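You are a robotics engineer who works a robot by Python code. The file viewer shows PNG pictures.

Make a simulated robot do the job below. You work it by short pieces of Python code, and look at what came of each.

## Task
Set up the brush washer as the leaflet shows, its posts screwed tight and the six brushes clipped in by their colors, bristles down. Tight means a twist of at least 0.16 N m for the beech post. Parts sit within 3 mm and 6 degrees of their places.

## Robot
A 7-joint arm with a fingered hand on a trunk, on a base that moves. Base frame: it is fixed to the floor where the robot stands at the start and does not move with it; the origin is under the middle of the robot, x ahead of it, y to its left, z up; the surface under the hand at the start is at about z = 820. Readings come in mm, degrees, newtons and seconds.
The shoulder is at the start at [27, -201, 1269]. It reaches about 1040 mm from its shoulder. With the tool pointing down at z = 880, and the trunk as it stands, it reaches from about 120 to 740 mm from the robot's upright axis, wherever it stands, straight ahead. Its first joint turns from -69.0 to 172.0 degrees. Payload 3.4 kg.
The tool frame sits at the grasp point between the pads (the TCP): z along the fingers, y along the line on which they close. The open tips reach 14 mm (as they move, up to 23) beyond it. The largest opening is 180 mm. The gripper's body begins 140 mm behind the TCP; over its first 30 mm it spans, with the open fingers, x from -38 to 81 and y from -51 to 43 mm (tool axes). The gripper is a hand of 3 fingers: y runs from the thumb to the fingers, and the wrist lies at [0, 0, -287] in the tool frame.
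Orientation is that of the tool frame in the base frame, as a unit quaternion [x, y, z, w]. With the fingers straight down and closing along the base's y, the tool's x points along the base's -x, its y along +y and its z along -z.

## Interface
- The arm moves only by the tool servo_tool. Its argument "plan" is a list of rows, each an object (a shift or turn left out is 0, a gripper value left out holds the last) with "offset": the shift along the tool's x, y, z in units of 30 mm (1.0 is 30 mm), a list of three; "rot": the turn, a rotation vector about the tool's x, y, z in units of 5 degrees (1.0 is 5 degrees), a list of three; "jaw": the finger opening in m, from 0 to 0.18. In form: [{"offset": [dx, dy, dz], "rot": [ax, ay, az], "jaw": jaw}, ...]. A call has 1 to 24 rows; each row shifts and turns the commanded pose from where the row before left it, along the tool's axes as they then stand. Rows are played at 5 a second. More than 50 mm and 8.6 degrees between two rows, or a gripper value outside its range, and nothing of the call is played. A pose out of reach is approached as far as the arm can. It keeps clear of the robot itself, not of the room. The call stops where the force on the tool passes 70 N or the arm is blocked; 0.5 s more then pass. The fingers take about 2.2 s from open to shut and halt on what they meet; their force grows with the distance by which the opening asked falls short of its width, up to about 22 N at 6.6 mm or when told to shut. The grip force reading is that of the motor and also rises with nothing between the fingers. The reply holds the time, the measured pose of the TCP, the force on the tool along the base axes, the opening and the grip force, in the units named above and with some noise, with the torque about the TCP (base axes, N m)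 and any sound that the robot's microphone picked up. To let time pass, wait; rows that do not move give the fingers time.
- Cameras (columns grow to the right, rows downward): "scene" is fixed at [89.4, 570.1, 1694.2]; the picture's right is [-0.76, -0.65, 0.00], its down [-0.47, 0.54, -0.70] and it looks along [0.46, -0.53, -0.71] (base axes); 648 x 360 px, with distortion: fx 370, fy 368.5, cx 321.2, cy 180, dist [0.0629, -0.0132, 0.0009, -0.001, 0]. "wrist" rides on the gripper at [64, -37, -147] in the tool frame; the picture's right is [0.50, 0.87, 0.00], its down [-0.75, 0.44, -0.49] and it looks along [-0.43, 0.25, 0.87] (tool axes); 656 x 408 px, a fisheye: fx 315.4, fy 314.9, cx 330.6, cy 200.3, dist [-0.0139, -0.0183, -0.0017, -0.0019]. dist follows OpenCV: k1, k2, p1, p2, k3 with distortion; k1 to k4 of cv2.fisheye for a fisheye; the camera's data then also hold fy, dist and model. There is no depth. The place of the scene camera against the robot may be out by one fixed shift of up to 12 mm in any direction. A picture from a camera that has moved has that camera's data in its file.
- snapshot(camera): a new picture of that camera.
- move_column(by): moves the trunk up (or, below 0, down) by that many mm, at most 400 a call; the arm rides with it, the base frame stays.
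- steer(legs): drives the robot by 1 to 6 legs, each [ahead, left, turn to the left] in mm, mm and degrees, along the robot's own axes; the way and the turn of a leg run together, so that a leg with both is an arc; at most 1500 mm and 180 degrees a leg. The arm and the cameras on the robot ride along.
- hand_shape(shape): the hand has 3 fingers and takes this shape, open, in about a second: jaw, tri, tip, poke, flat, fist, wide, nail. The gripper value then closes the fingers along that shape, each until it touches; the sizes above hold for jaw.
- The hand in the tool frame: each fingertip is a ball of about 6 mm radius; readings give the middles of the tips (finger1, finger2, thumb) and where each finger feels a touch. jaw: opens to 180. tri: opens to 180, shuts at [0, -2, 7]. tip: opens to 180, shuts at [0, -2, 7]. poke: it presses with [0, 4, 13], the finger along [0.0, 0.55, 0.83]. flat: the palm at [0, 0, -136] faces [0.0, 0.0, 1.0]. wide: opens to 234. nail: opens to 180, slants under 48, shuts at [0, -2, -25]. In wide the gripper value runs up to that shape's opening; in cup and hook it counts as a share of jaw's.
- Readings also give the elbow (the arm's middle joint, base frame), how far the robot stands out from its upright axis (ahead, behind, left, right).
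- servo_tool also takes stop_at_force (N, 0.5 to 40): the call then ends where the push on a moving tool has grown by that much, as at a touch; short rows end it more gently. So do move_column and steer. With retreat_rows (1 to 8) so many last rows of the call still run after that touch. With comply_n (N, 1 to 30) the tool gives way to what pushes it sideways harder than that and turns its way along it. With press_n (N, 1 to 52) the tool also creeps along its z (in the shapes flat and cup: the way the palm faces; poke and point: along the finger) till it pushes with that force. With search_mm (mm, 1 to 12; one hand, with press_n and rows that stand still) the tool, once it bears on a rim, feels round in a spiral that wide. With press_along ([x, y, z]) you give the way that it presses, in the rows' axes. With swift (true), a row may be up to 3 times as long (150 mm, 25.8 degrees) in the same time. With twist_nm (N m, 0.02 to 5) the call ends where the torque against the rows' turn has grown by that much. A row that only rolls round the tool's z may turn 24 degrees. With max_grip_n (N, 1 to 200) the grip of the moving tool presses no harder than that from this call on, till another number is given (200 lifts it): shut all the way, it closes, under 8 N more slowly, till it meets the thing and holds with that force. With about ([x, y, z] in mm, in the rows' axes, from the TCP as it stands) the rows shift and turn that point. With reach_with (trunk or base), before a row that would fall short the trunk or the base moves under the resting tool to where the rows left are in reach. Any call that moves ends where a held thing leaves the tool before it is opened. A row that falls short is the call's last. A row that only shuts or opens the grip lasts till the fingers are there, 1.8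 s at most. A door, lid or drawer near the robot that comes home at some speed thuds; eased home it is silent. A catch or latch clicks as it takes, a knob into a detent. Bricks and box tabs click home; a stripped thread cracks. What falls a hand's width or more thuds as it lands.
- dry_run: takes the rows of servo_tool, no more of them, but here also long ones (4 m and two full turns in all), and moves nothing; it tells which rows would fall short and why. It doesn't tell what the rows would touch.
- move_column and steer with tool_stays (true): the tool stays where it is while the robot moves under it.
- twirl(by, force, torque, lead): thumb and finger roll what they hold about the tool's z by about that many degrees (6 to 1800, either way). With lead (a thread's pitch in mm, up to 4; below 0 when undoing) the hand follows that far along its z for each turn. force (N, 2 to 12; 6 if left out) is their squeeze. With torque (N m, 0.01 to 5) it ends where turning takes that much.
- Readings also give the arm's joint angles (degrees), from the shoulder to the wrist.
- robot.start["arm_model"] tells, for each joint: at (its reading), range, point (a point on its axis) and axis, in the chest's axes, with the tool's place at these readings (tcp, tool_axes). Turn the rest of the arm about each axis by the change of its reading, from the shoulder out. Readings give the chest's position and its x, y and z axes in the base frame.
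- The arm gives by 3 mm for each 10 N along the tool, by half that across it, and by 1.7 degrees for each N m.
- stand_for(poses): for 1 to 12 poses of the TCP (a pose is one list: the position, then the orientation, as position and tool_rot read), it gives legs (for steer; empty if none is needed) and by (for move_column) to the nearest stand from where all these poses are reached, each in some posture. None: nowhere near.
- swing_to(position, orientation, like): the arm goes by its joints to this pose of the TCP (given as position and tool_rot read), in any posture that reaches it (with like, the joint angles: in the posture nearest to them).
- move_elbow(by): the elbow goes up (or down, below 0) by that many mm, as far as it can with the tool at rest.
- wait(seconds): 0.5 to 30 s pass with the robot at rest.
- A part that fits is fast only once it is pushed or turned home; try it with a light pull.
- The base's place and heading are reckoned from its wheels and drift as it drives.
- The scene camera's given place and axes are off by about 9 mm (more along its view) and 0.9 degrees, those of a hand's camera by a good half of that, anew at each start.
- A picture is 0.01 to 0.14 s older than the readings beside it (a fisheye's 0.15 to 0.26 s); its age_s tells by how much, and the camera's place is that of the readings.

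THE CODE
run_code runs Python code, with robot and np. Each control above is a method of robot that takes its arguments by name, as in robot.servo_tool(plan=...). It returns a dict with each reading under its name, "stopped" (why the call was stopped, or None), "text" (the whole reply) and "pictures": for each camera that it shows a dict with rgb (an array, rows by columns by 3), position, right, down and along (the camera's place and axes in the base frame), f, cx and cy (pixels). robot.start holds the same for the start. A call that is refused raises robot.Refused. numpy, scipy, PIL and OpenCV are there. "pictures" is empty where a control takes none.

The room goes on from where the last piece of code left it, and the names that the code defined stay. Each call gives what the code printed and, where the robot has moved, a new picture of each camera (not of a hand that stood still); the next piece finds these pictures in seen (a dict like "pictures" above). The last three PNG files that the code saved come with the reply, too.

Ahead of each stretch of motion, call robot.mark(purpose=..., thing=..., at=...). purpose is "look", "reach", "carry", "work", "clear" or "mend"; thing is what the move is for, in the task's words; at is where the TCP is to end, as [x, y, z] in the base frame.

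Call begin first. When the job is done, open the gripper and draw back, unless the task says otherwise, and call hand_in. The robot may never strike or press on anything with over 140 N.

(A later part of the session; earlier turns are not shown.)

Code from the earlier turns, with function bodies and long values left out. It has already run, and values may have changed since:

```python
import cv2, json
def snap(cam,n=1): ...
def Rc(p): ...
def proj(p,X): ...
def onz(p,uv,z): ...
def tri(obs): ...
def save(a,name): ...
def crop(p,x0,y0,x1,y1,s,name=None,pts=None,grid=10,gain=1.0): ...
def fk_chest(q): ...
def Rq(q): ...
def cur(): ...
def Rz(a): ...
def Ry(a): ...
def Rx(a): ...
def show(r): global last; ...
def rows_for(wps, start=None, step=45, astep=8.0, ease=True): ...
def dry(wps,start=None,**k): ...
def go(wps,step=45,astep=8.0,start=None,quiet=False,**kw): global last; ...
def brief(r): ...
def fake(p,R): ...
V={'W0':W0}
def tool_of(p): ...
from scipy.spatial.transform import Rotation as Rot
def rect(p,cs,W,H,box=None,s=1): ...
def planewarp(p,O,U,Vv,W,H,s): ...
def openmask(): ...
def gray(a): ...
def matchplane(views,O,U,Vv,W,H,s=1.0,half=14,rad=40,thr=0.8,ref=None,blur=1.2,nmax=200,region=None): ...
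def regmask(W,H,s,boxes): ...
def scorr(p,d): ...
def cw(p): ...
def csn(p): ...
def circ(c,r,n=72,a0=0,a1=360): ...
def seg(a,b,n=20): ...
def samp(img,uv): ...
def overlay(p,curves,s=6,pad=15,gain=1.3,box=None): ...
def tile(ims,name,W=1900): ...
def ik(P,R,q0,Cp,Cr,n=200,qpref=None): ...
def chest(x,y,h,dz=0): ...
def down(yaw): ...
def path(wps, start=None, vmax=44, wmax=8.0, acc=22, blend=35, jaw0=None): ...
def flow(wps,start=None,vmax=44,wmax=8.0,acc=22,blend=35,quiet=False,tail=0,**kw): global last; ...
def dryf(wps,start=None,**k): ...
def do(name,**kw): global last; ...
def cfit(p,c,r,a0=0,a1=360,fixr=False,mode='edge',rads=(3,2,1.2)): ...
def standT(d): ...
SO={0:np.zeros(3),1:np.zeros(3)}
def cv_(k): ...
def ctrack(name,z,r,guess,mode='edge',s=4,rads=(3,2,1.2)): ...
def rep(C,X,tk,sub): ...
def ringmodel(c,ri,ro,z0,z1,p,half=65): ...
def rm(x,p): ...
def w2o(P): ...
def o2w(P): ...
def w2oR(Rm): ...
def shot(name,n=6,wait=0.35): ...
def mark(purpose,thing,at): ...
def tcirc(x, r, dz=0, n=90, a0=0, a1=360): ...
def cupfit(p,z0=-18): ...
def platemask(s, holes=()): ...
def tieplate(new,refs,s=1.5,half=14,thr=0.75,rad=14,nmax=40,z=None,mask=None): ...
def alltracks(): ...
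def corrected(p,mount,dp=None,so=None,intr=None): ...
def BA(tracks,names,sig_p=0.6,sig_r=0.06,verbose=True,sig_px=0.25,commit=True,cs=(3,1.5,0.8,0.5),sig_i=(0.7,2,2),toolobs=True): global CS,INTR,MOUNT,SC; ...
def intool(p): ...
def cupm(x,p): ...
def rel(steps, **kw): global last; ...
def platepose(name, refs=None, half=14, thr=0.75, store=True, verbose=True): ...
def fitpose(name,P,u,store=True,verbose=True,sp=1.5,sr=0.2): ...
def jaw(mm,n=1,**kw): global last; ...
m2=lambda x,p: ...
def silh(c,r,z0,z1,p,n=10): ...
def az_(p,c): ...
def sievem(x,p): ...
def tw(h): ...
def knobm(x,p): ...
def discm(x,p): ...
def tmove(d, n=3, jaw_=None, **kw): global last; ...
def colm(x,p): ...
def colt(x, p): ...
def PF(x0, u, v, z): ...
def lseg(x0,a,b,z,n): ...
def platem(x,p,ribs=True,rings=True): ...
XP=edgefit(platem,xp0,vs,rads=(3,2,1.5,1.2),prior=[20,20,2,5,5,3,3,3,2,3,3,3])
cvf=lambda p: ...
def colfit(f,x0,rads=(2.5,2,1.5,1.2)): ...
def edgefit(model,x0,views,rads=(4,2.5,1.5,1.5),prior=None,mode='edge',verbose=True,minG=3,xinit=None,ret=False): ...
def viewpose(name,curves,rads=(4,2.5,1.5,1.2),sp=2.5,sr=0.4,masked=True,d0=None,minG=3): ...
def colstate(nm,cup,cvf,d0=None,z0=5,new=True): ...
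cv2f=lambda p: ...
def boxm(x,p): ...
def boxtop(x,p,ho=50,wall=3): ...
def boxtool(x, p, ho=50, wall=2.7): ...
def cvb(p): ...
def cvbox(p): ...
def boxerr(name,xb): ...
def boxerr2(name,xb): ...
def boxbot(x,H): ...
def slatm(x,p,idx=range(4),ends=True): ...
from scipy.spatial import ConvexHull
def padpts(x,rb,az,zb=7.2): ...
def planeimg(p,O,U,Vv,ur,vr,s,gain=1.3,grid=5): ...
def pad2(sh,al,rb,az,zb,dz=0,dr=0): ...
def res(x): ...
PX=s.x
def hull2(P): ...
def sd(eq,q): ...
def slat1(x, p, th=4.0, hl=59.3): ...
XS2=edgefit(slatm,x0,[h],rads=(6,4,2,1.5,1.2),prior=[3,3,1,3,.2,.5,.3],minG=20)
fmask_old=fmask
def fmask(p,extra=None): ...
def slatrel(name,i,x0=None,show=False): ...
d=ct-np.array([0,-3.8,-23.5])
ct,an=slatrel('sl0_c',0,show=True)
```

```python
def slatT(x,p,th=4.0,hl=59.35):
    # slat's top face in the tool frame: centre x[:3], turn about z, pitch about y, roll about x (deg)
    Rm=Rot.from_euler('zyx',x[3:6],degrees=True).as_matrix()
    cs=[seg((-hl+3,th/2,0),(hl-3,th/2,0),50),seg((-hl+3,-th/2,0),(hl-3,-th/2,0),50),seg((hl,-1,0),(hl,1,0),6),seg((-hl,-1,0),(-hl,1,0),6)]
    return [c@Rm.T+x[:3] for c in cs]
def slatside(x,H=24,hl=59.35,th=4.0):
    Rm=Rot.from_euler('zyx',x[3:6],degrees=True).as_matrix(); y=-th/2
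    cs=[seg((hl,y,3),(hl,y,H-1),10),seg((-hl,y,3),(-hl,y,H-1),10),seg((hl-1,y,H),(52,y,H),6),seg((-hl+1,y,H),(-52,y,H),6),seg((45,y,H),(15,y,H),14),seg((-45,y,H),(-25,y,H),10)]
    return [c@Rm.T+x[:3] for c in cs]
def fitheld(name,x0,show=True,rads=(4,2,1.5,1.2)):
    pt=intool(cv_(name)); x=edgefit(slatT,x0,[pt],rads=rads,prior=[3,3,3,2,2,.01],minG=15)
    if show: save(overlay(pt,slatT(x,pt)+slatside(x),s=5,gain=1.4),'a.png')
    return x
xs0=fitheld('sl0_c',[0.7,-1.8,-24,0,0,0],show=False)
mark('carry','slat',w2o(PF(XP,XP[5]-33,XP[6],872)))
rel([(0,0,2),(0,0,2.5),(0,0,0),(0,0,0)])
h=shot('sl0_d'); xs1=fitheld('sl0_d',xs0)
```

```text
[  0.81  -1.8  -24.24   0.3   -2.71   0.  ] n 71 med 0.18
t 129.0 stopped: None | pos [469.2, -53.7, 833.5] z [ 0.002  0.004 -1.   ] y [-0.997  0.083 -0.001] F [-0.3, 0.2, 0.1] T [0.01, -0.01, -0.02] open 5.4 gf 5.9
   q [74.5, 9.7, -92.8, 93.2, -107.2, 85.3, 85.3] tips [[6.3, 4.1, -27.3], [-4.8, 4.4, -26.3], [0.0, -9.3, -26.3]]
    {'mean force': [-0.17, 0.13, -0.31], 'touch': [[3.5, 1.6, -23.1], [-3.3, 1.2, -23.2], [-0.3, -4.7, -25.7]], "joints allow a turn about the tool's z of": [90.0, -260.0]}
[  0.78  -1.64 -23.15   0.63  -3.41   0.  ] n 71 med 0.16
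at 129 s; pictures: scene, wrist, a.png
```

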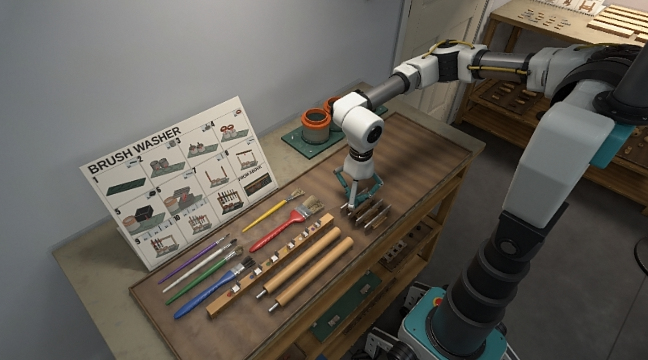

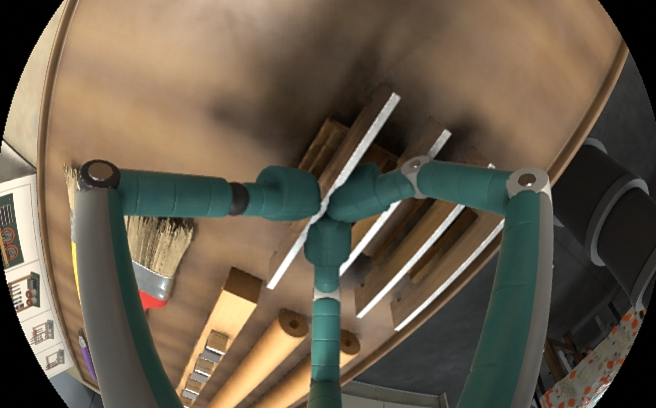

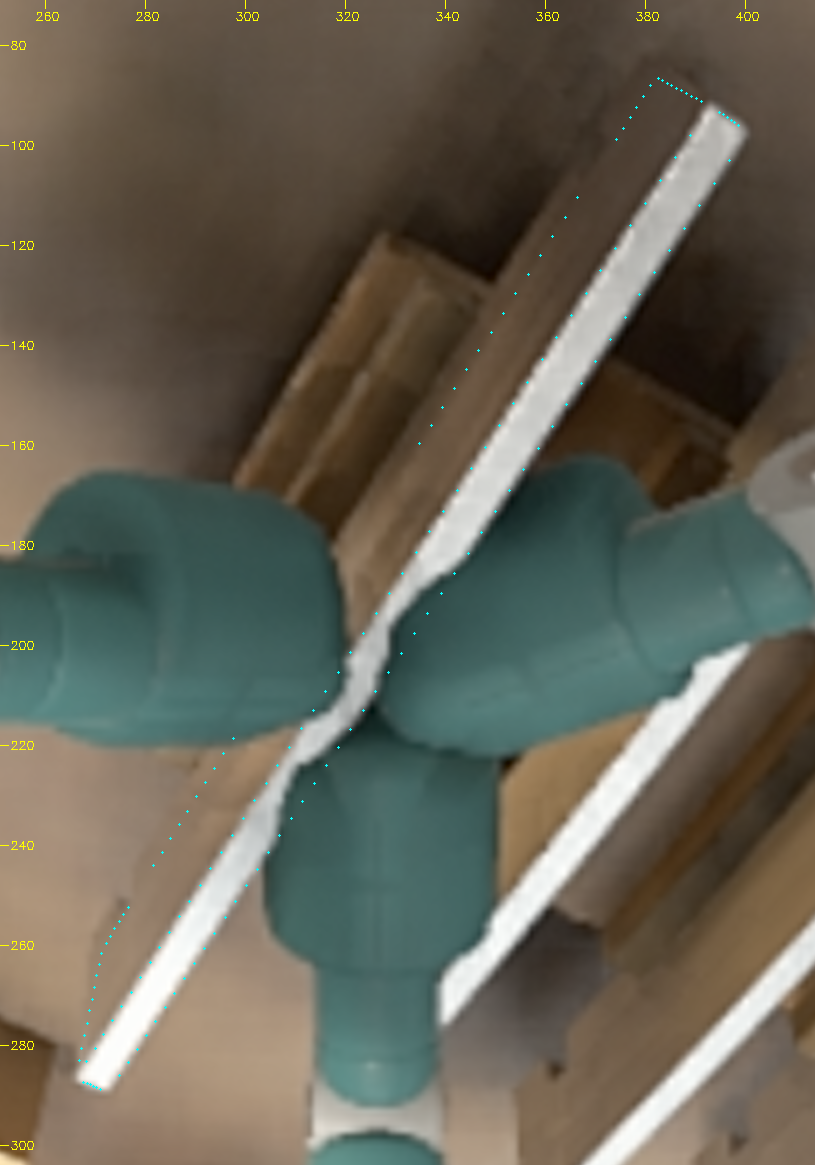

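```python
BX=np.array([746.9,-444.8,-5.62,886.3])
def slat_tcp(u,ztop,R,xs):
    return w2o(PF(BX[:3],u,0,ztop))-R@np.array(xs[:3])
p0,R0=cur()
Rp=down(90+BX[2]-SO[1][2]+0.3)
hov=slat_tcp(-33,BX[3]+24+13,Rp,[0.8,-1.8,-24])+[0,-2,0]
wps=[(p0+[0,0,55],R0),([590,-390,930],Rp),(hov+[-20,-2,20],Rp),(hov,Rp)]
print(hov)
r=flow(wps,vmax=40,acc=14,blend=60)
h=shot('sl0_h',n=10)
crop(h,150,0,520,380,4,'a.png',gain=1.5,pts=proj(h,np.vstack(boxtop(BX,h,50,2.7))));
```

```text
[ 713.76894244 -440.17704083  899.3       ]
t 132.7 stopped: None | pos [715.9, -438.9, 897.5] z [-0.001 -0.001 -1.   ] y [-0.996  0.092  0.001] F [-0.3, 0.5, -0.8] T [0.0, -0.02, -0.02] open 5.3 gf 4.3
   q [81.3, 36.7, -84.6, 58.5, -96.8, 85.3, 22.9] tips [[6.0, 4.8, -26.3], [-4.8, 4.4, -26.3], [0.0, -9.4, -24.4]]
    {'touch': [[3.6, 2.0, -23.9], [-2.6, 2.1, -24.2], [0.0, -4.1, -25.0]], "joints allow a turn about the tool's z of": [150.0, -190.0]}
at 133 s; pictures: scene, wrist, a.png
```

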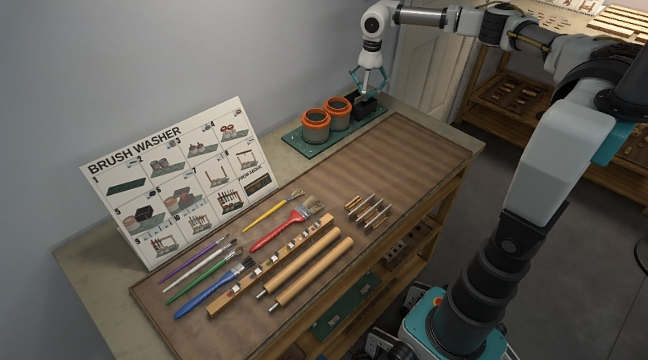

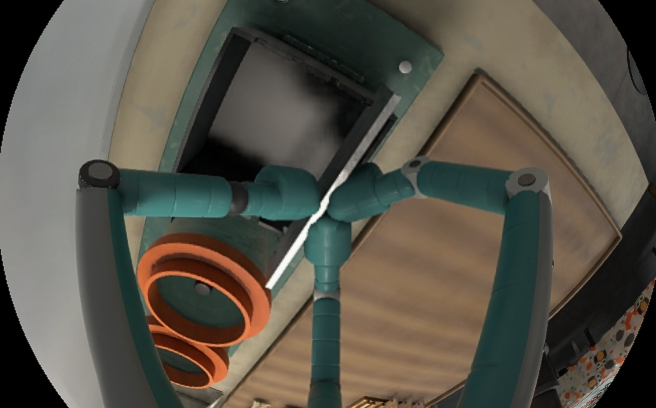

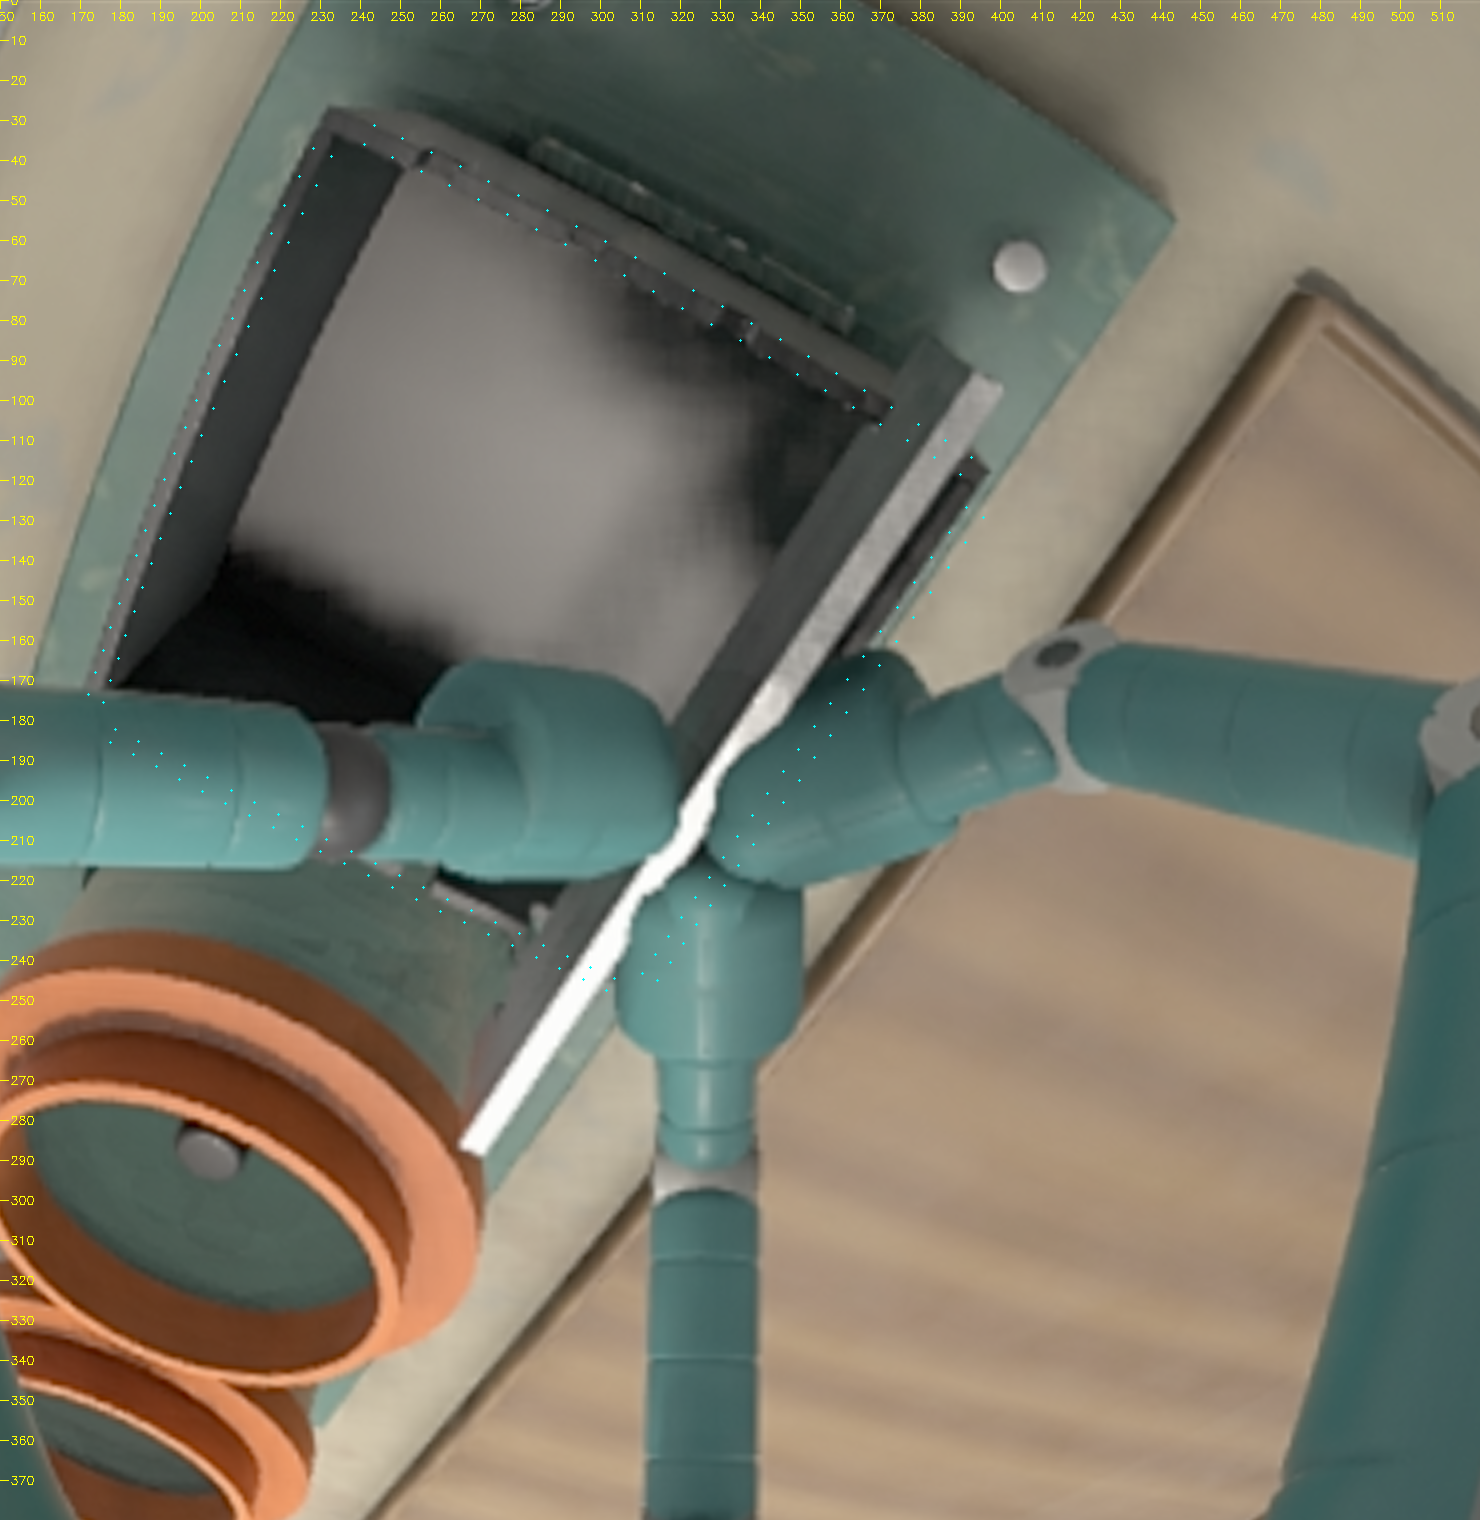

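```python
def slatfull(x,p): return slatT(x,p)+slatside(x,H=x[6] if len(x)>6 else 24)[:3]+slatside(x,H=x[6] if len(x)>6 else 24)[4:5]
def heldmask(pt,xs,extra=5):
    Rm=Rot.from_euler('zyx',xs[3:6],degrees=True).as_matrix()
    P=np.array([[a,b,c] for a in np.linspace(-59.4,59.4,9) for b in (-2,2) for c in (0,24)])@Rm.T+xs[:3]
    uv=proj(pt,P); m=np.ones((408,656),np.uint8); poly=np.round(uv[ConvexHull(uv).vertices]).astype(np.int32)
    cv2.fillPoly(m,[poly],0); cv2.polylines(m,[poly],True,0,extra); return m.astype(np.float32)
def boxm(x,p):
    z=x[3]; L=lambda a,b,n: lseg(x[:3],a,b,z,n)
    out=[L((50,-47),(50,45),40),L((47.3,-44),(47.3,44),40),L((-50,-48),(-50,45),40),L((-47.3,-44),(-47.3,44),30)]
    for a,b in ((-48,-37),(-29,-15),(-7,7),(15,29),(37,46)):
        out+=[L((a,50),(b,50),7),L((a,47.3),(b,47.3),7),L((a,-47.3),(b,-47.3),7),L((a,-50),(b,-50),7)]
    return out
pt=intool(cv_('sl0_h'))
xs=edgefit(slatfull,[0.8,-1.8,-24,0.3,0,0],[pt],rads=(4,2,1.5,1.2),prior=[3,3,1,2,.5,8],minG=6)
h=cv_('sl0_h'); h['mask']=h['mask']*heldmask(pt,xs)
xb=edgefit(boxm,BX,[h],rads=(4,2.5,1.5,1.2),prior=[3,3,1,1.5],minG=4)
o=dict(h); o['rgb']=h['rgb']*(0.7+0.3*h['mask'][...,None])
tile([overlay(pt,slatfull(xs,pt),s=5,gain=1.6),overlay(o,boxm(xb,h),s=4.5,gain=1.8)],'a.png',W=2100)
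```

```text
[ 8.900e-01 -2.100e+00 -2.389e+01  4.000e-01 -2.000e-02  3.620e+00] n 100 med 0.16
[ 747.85 -444.67   -5.52  886.73] n 152 med 0.29
at 133 s; pictures: a.png
```

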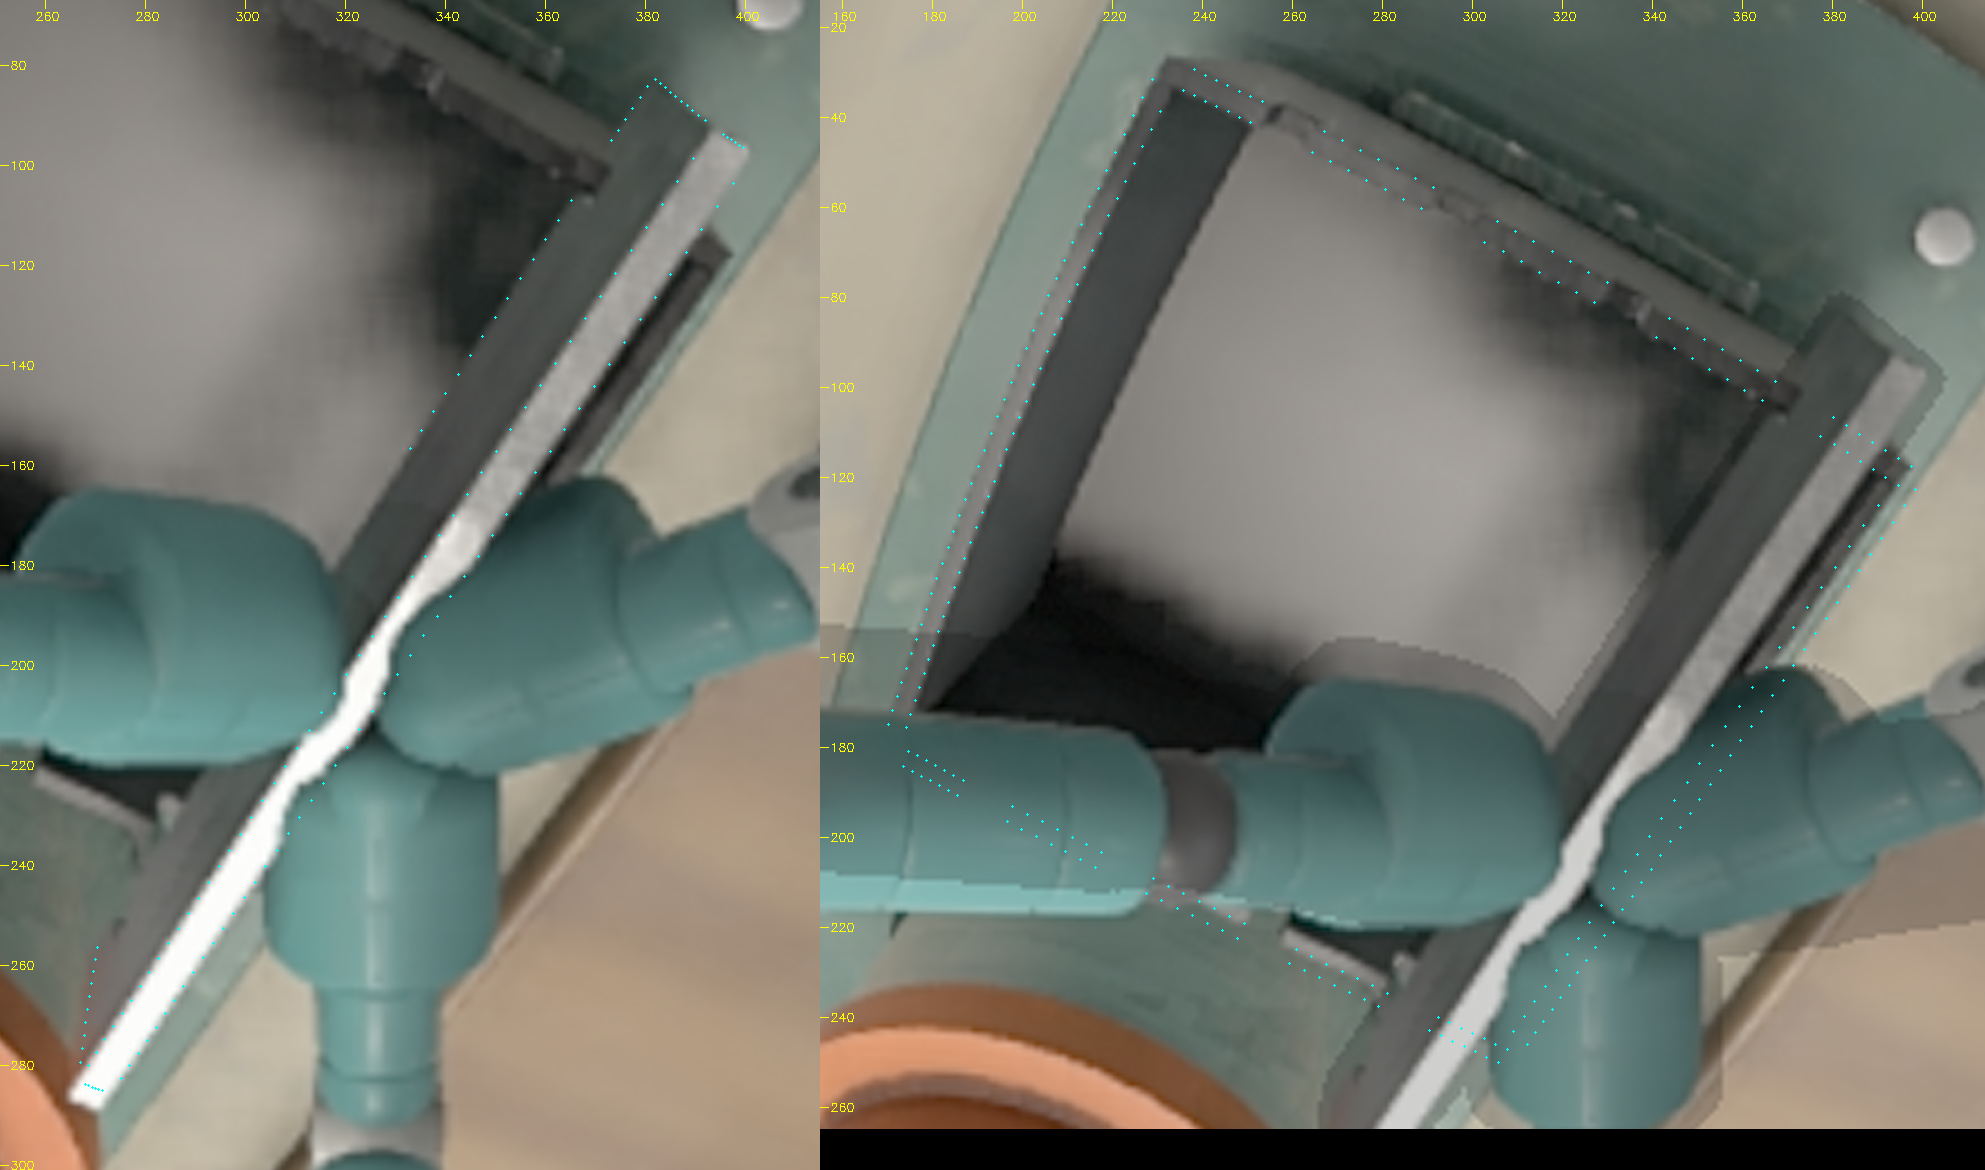

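```python
np.set_printoptions(suppress=True)
pt=intool(cv_('sl0_h'))
xs=edgefit(slatfull,[0.8,-1.8,-24,0.3,0,3],[pt],rads=(3,2,1.5,1.2),prior=[3,3,2,2,4,8],minG=6,xinit=[0.8,-1.8,-24,0.3,-2.7,3])
for z0 in (882,884,886):
    xb=edgefit(boxm,BX,[h],rads=(2,1.5,1.2,1),prior=[3,3,1,6],minG=4,xinit=[747.5,-445,-5.6,z0])
xb=edgefit(boxm,BX,[h],rads=(2,1.5,1.2,1),prior=[3,3,1,6],minG=4,xinit=[748.5,-445,-5.6,883])
tile([overlay(pt,slatfull(xs,pt),s=5,gain=1.6),overlay(o,boxm(xb,h),s=4.5,gain=1.8)],'a.png',W=2100)
sc=csn(snap('scene',16)); t,R=h['T']
crop(sc,340,85,390,125,24,'b.png',gain=1.6,pts=proj(sc,np.vstack(slatT(xs,pt)[2:]+slatside(xs)[:2])@R.T+t));
```

```text
[  1.07  -2.75 -26.36   0.63  -0.73   3.37] n 109 med 0.19
[ 747.41 -443.92   -5.39  878.69] n 105 med 0.2
[ 748.87 -444.48   -5.5   883.17] n 149 med 0.24
[ 747.87 -444.64   -5.51  886.67] n 145 med 0.26
[ 748.87 -444.48   -5.51  883.2 ] n 151 med 0.23
at 133 s; pictures: a.png, b.png
```

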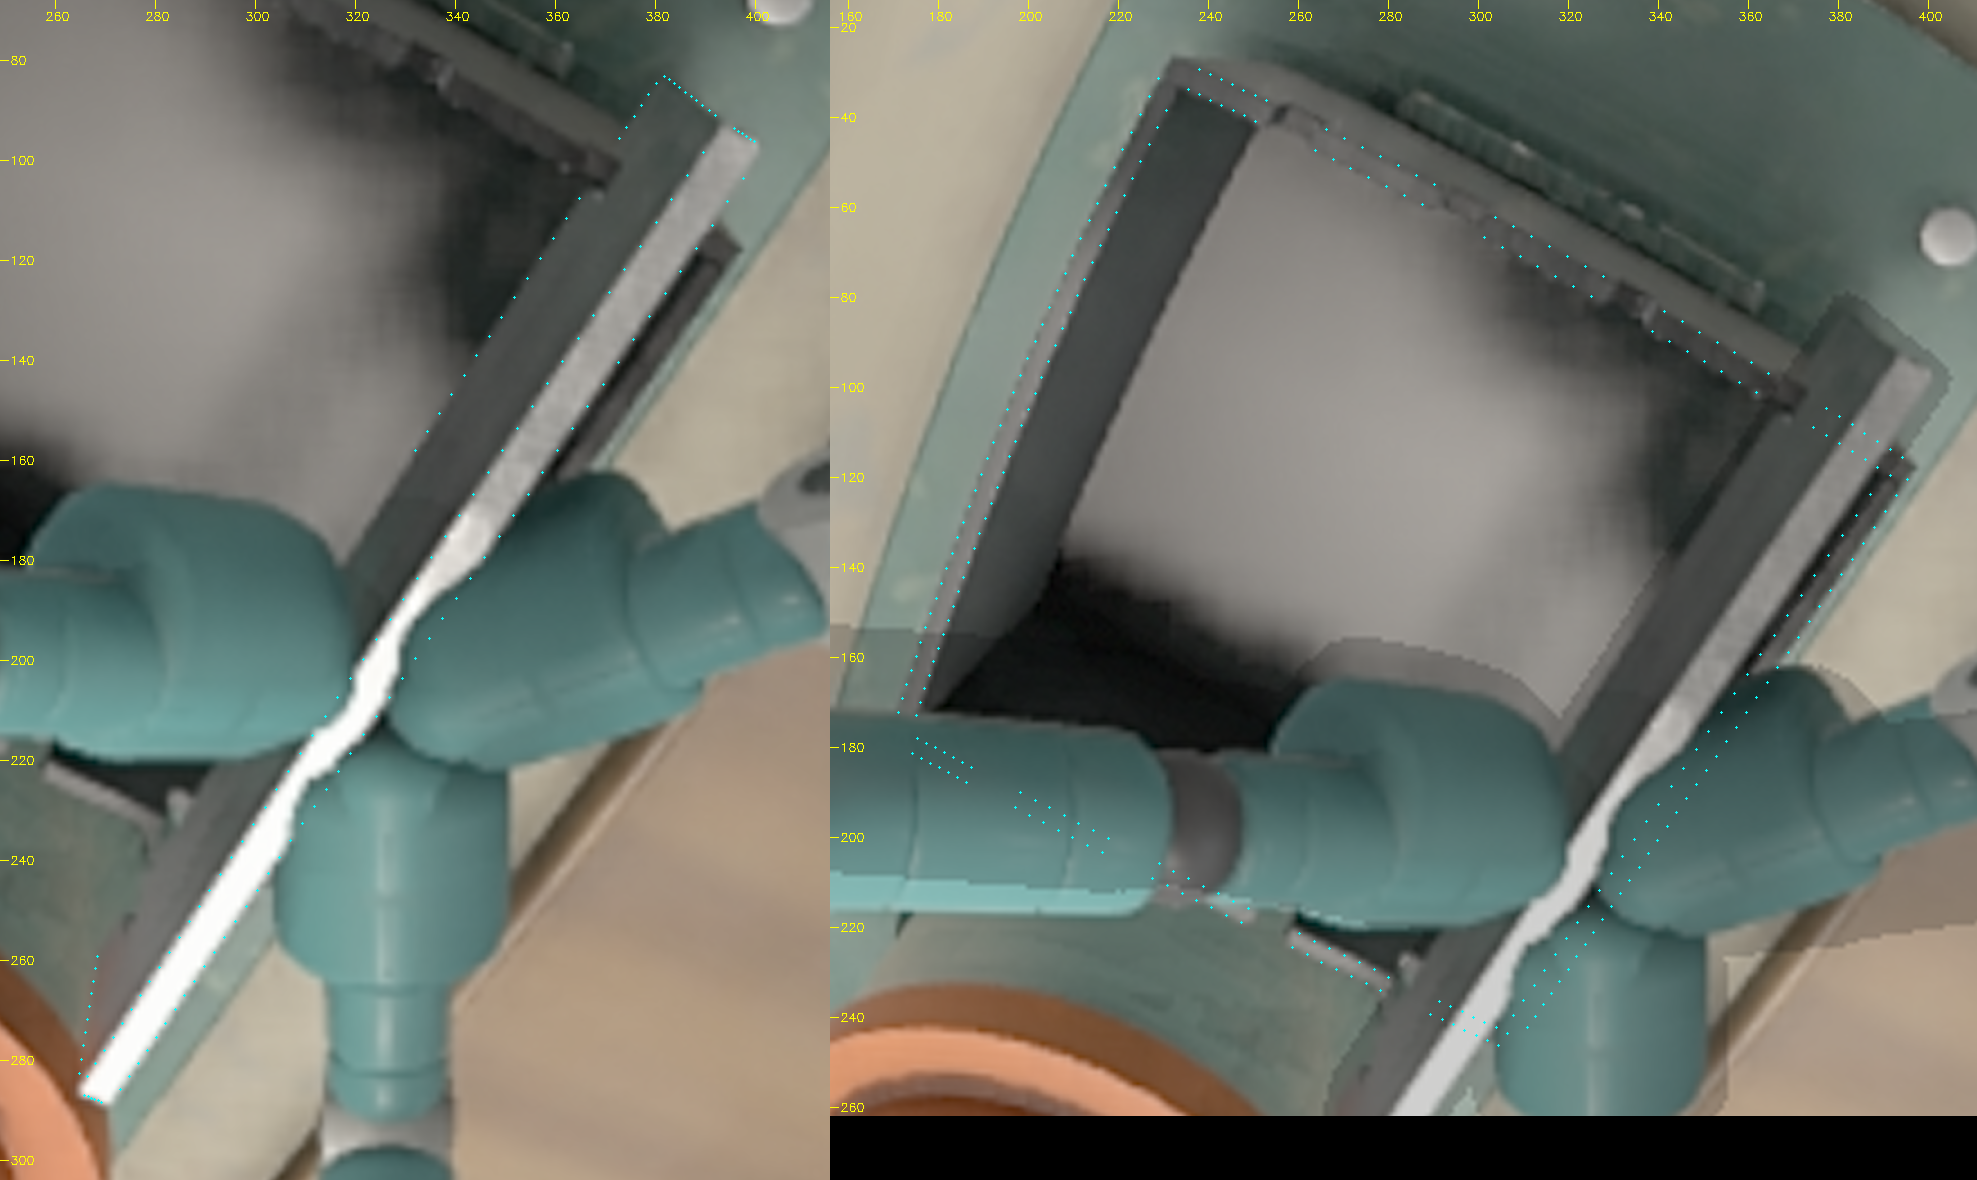

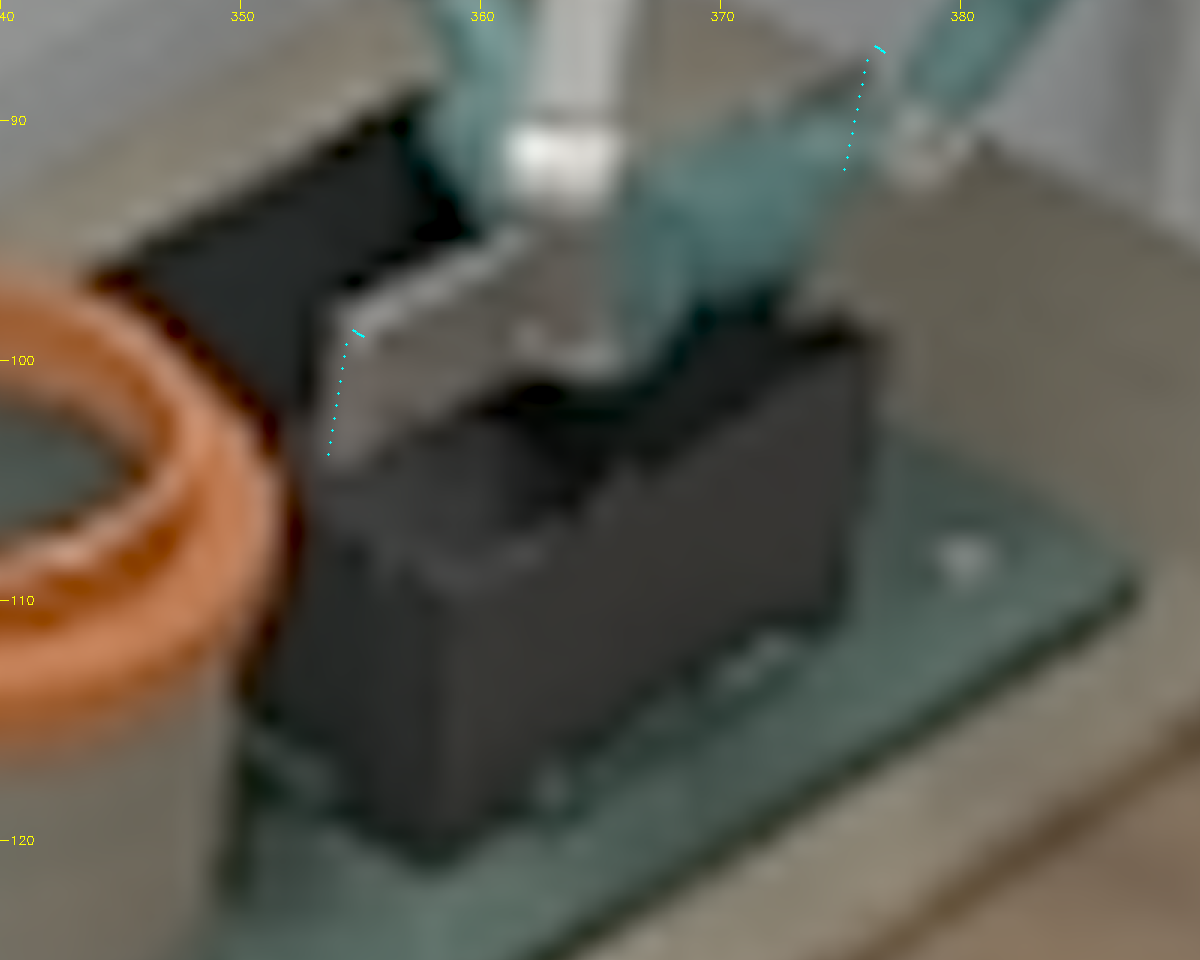

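```python
def slatbox(name,xs0,xb0,show=True,extra=None,rb=(2.5,1.5,1.2,1)):
    pt=intool(cv_(name))
    xs=edgefit(slatfull,[xs0[0],xs0[1],xs0[2],0.3,0,3],[pt],rads=(2.5,2,1.5,1.2),prior=[3,3,2,2,1.5,8],minG=6,xinit=xs0)
    h=cv_(name); h['mask']=h['mask']*heldmask(pt,xs)
    if extra is not None: h['mask']=h['mask']*extra(h)
    best=None
    for dx,dz in ((0,0),(-1.5,0),(1.5,0),(0,2),(-1.5,2),(1.5,2),(0,-2)):
        x=edgefit(boxm,xb0,[h],rads=rb,prior=[3,3,1,4],minG=4,xinit=np.array(xb0)+[dx,0,0,dz],verbose=False)
        sc_=boxscore(x,h)
        if best is None or sc_>best[0]: best=(sc_,x)
    xb=best[1]; print('box',xb.round(2),'score',round(best[0],1))
    t,R=h['T']; Rm=Rot.from_euler('zyx',xs[3:6],degrees=True).as_matrix(); Rbx=Rz(xb[2]); c=np.array([xb[0],xb[1],xb[3]])
    E=[Rbx.T@(t+R@(xs[:3]+Rm@np.array([s*48.65,0,17.3]))-c) for s in (1,-1)]
    up=Rbx.T@R@Rm@np.array([0,0,-1.])
    print('ceilings in box frame',E[0].round(2),E[1].round(2),'tilt',np.degrees(np.arctan2(up[0],up[2])).round(1))
    if show:
        o=dict(h); o['rgb']=h['rgb']*(0.75+0.25*h['mask'][...,None])
        save(overlay(o,boxm(xb,h)+[q@R.T+t for q in slatfull(xs,pt)],s=5,gain=1.8),'a.png')
    return xs,xb,h
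def boxscore(x,p):
    img=np.asarray(p['rgb'],np.float32); tot=0
    for cv in boxm(x,p):
        uv=proj(p,cv); t=np.gradient(uv,axis=0); t/=np.linalg.norm(t,axis=1)[:,None]; nn=np.stack([-t[:,1],t[:,0]],1)
        g=np.linalg.norm(samp(img,(uv+0.6*nn)[None])-samp(img,(uv-0.6*nn)[None]),axis=2)[0]; tot+=(np.sqrt(g)*(samp(p['mask'],uv[None])[0]>0.9)).sum()
    return tot
def slatgoal(h,xs,xb,u,hc,tilt,v=0):
    # tool pose (in the view's world) that puts the slat's notch ceilings hc above the box's top
    Rm=Rot.from_euler('zyx',xs[3:6],degrees=True).as_matrix(); Rbx=Rz(xb[2])
    Rw=Rbx@Ry(tilt)@down(90); Rt=Rw@Rm.T
    C=np.array([xb[0],xb[1],xb[3]])+Rbx@np.array([u,v,hc])
    return C-Rt@(xs[:3]+Rm@np.array([0,0,17.3])),Rt
def relrows(h,goal,fr,fl=None):
    # rows from the view's tool pose to goal; fr: shares of the height, fl: shares of the rest
    t,R=h['T']; tg,Rg=goal; d=tg-t; rv=Rot.from_matrix(R.T@Rg).as_rotvec(); fl=fr if fl is None else fl
    rows=[]; Rc_=R.copy()
    for a,b in zip(fr,fl):
        st=np.array([d[0]*b,d[1]*b,d[2]*a]); rows.append({'offset':(Rc_.T@st/30).tolist(),'rot':(np.degrees(rv*b)/5).tolist()})
        Rc_=Rc_@Rot.from_rotvec(rv*b).as_matrix()
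    print('shift',d.round(2),'turn',np.degrees(rv).round(2)); return rows
print(Ry(10)@[0,0,1.])
xs,xb,h=slatbox('sl0_h',xs,xb,show=False)
rows=relrows(h,slatgoal(h,xs,xb,-33,8,0),[.3,.45,.25],[.6,.4,0])
do('servo_tool',plan=rows)
h=shot('sl0_h2',n=10); xs,xb,h=slatbox('sl0_h2',xs,[747.5,-444.6,-5.55,884])
```

```text
[0.17364818 0.         0.98480775]
[  1.02  -2.87 -26.84   0.49  -0.27   3.29] n 109 med 0.21
box [ 748.87 -444.47   -5.49  883.17] score 867.6
ceilings in box frame [-31.2  -51.07  23.69] [-30.75  46.23  24.08] tilt -3.2
shift [ -2.32   2.6  -15.66] turn [-3.18  0.21 -0.27]
t 134.1 stopped: None | pos [712.5, -437.1, 883.8] z [-0.058 -0.002 -0.998] y [-0.995  0.085  0.058] F [0.4, -0.9, -0.7] T [-0.04, 0.0, -0.02] open 4.4 gf 3.9
   q [80.5, 34.1, -85.1, 53.7, -96.0, 86.9, 20.3] tips [[5.8, 3.8, -26.1], [-6.6, 4.0, -26.2], [-0.1, -10.0, -24.0]]
    {'touch': [[3.4, 0.5, -23.6], [-2.5, 0.3, -23.0], [0.4, -4.9, -24.9]], "joints allow a turn about the tool's z of": [150.0, -190.0]}
[  1.08  -2.98 -27.12   0.54   0.04   3.17] n 105 med 0.19
box [ 746.38 -444.32   -5.61  886.16] score 1031.5
ceilings in box frame [-30.76 -49.39   7.05] [-31.16  47.91   6.45] tilt 0.1
at 134 s; pictures: scene, wrist, a.png
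```

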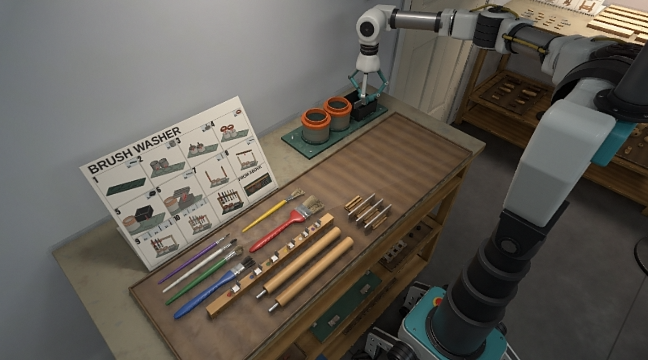

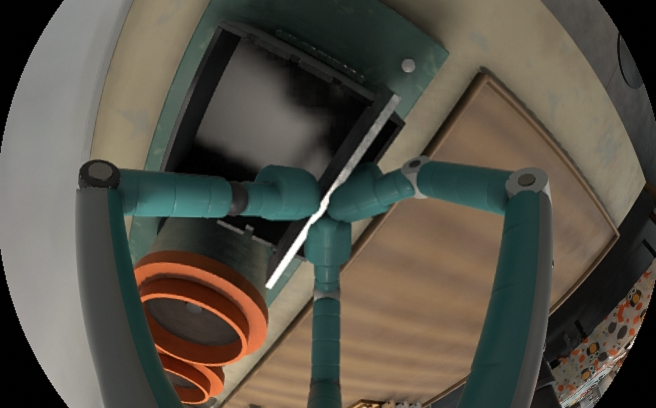

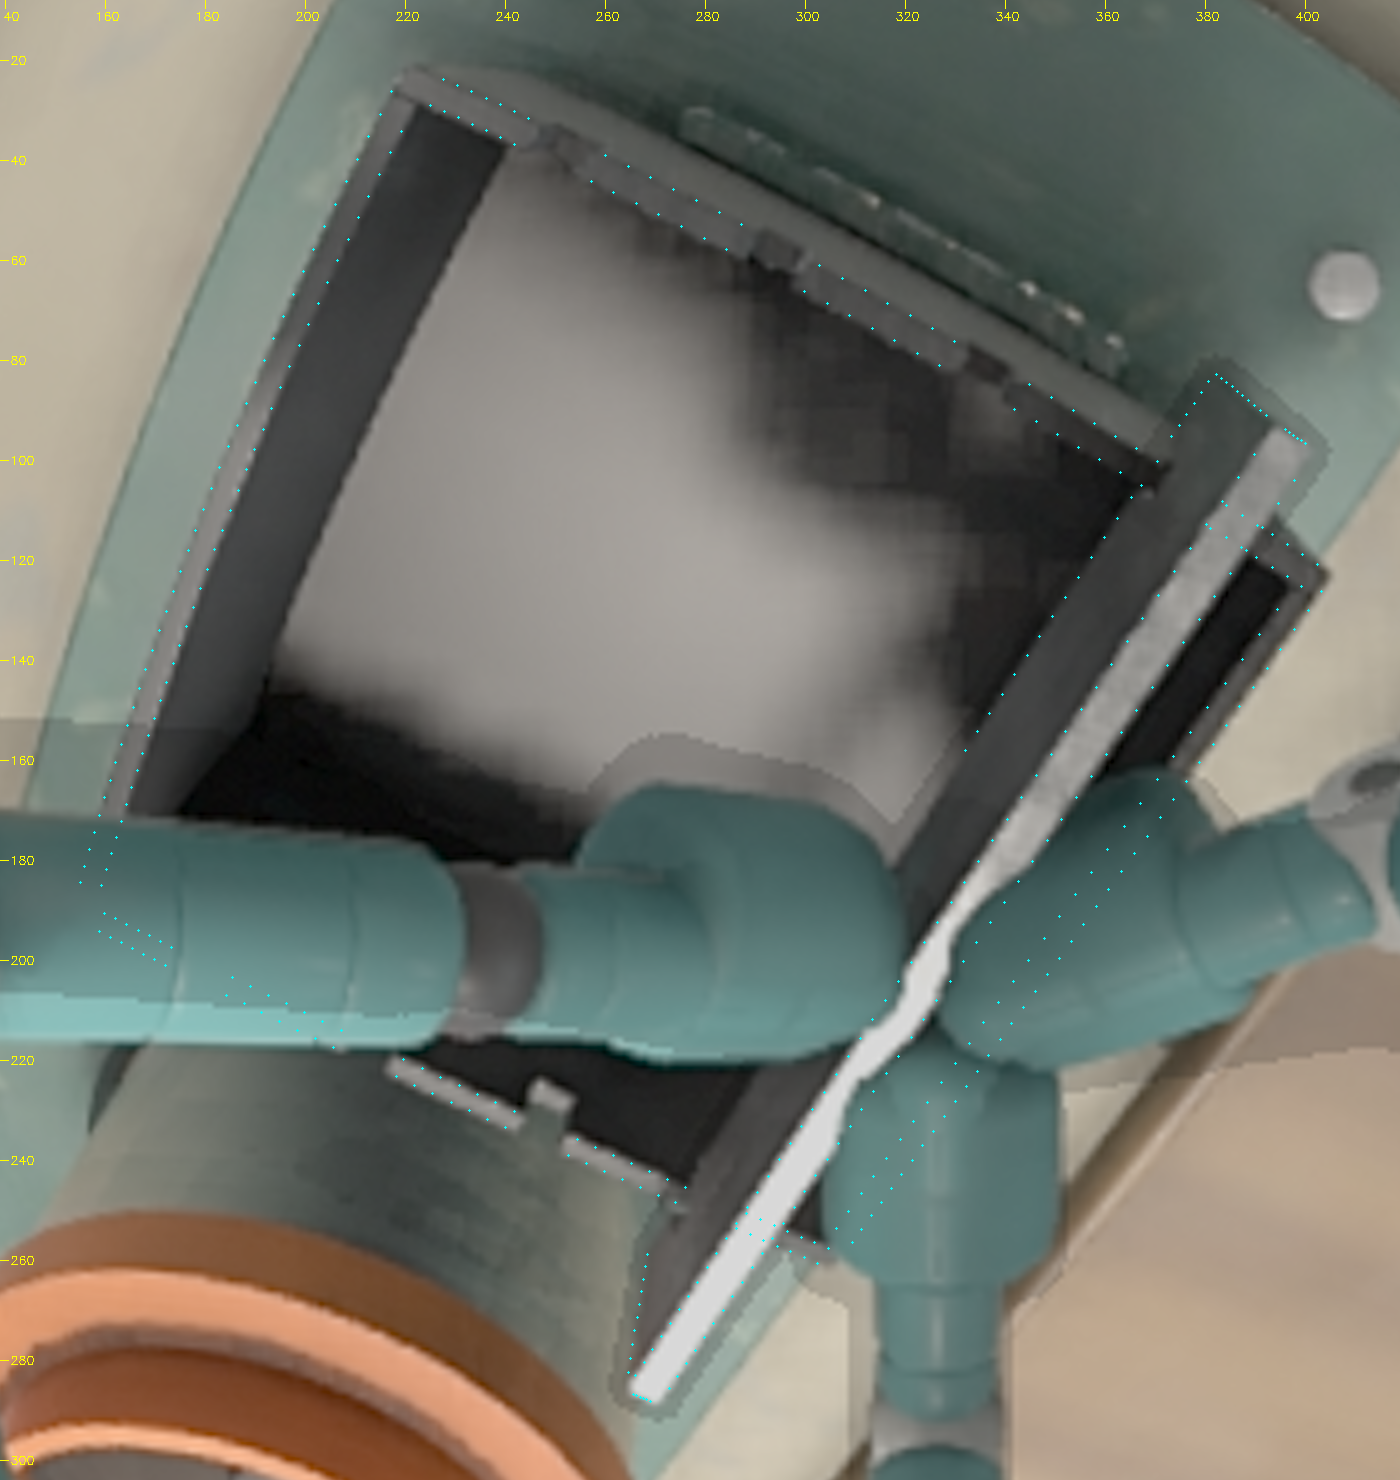

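```python
rows=relrows(h,slatgoal(h,xs,xb,-33,2.5,5),[.1,.45,.45],[.6,.4,0])
do('servo_tool',plan=rows)
h=shot('sl0_h3',n=10); xs,xb,h=slatbox('sl0_h3',xs,xb)
```

```text
shift [-2.74  1.09 -3.83] turn [-4.89 -0.42  0.2 ]
t 135.1 stopped: None | pos [710.4, -435.4, 880.4] z [-0.143  0.021 -0.99 ] y [-0.986  0.089  0.144] F [-0.2, -0.4, -0.9] T [-0.03, 0.0, 0.03] open 5.0 gf 3.1
   q [80.4, 30.4, -85.0, 45.6, -93.9, 90.7, 16.2] tips [[5.8, 3.8, -26.1], [-4.6, 4.0, -26.1], [-0.1, -10.0, -24.0]]
    {'touch': [[4.8, 0.4, -24.3], [-4.2, 0.1, -23.8], [0.0, -5.5, -23.9]], "joints allow a turn about the tool's z of": [150.0, -180.0]}
[  1.26  -3.39 -25.39  -0.08  -1.6    1.36] n 108 med 0.16
box [ 747.64 -444.92   -5.47  884.04] score 1069.3
ceilings in box frame [-33.89 -48.46   1.61] [-34.21  48.79   4.91] tilt 6.9
at 135 s; pictures: scene, wrist, a.png
```

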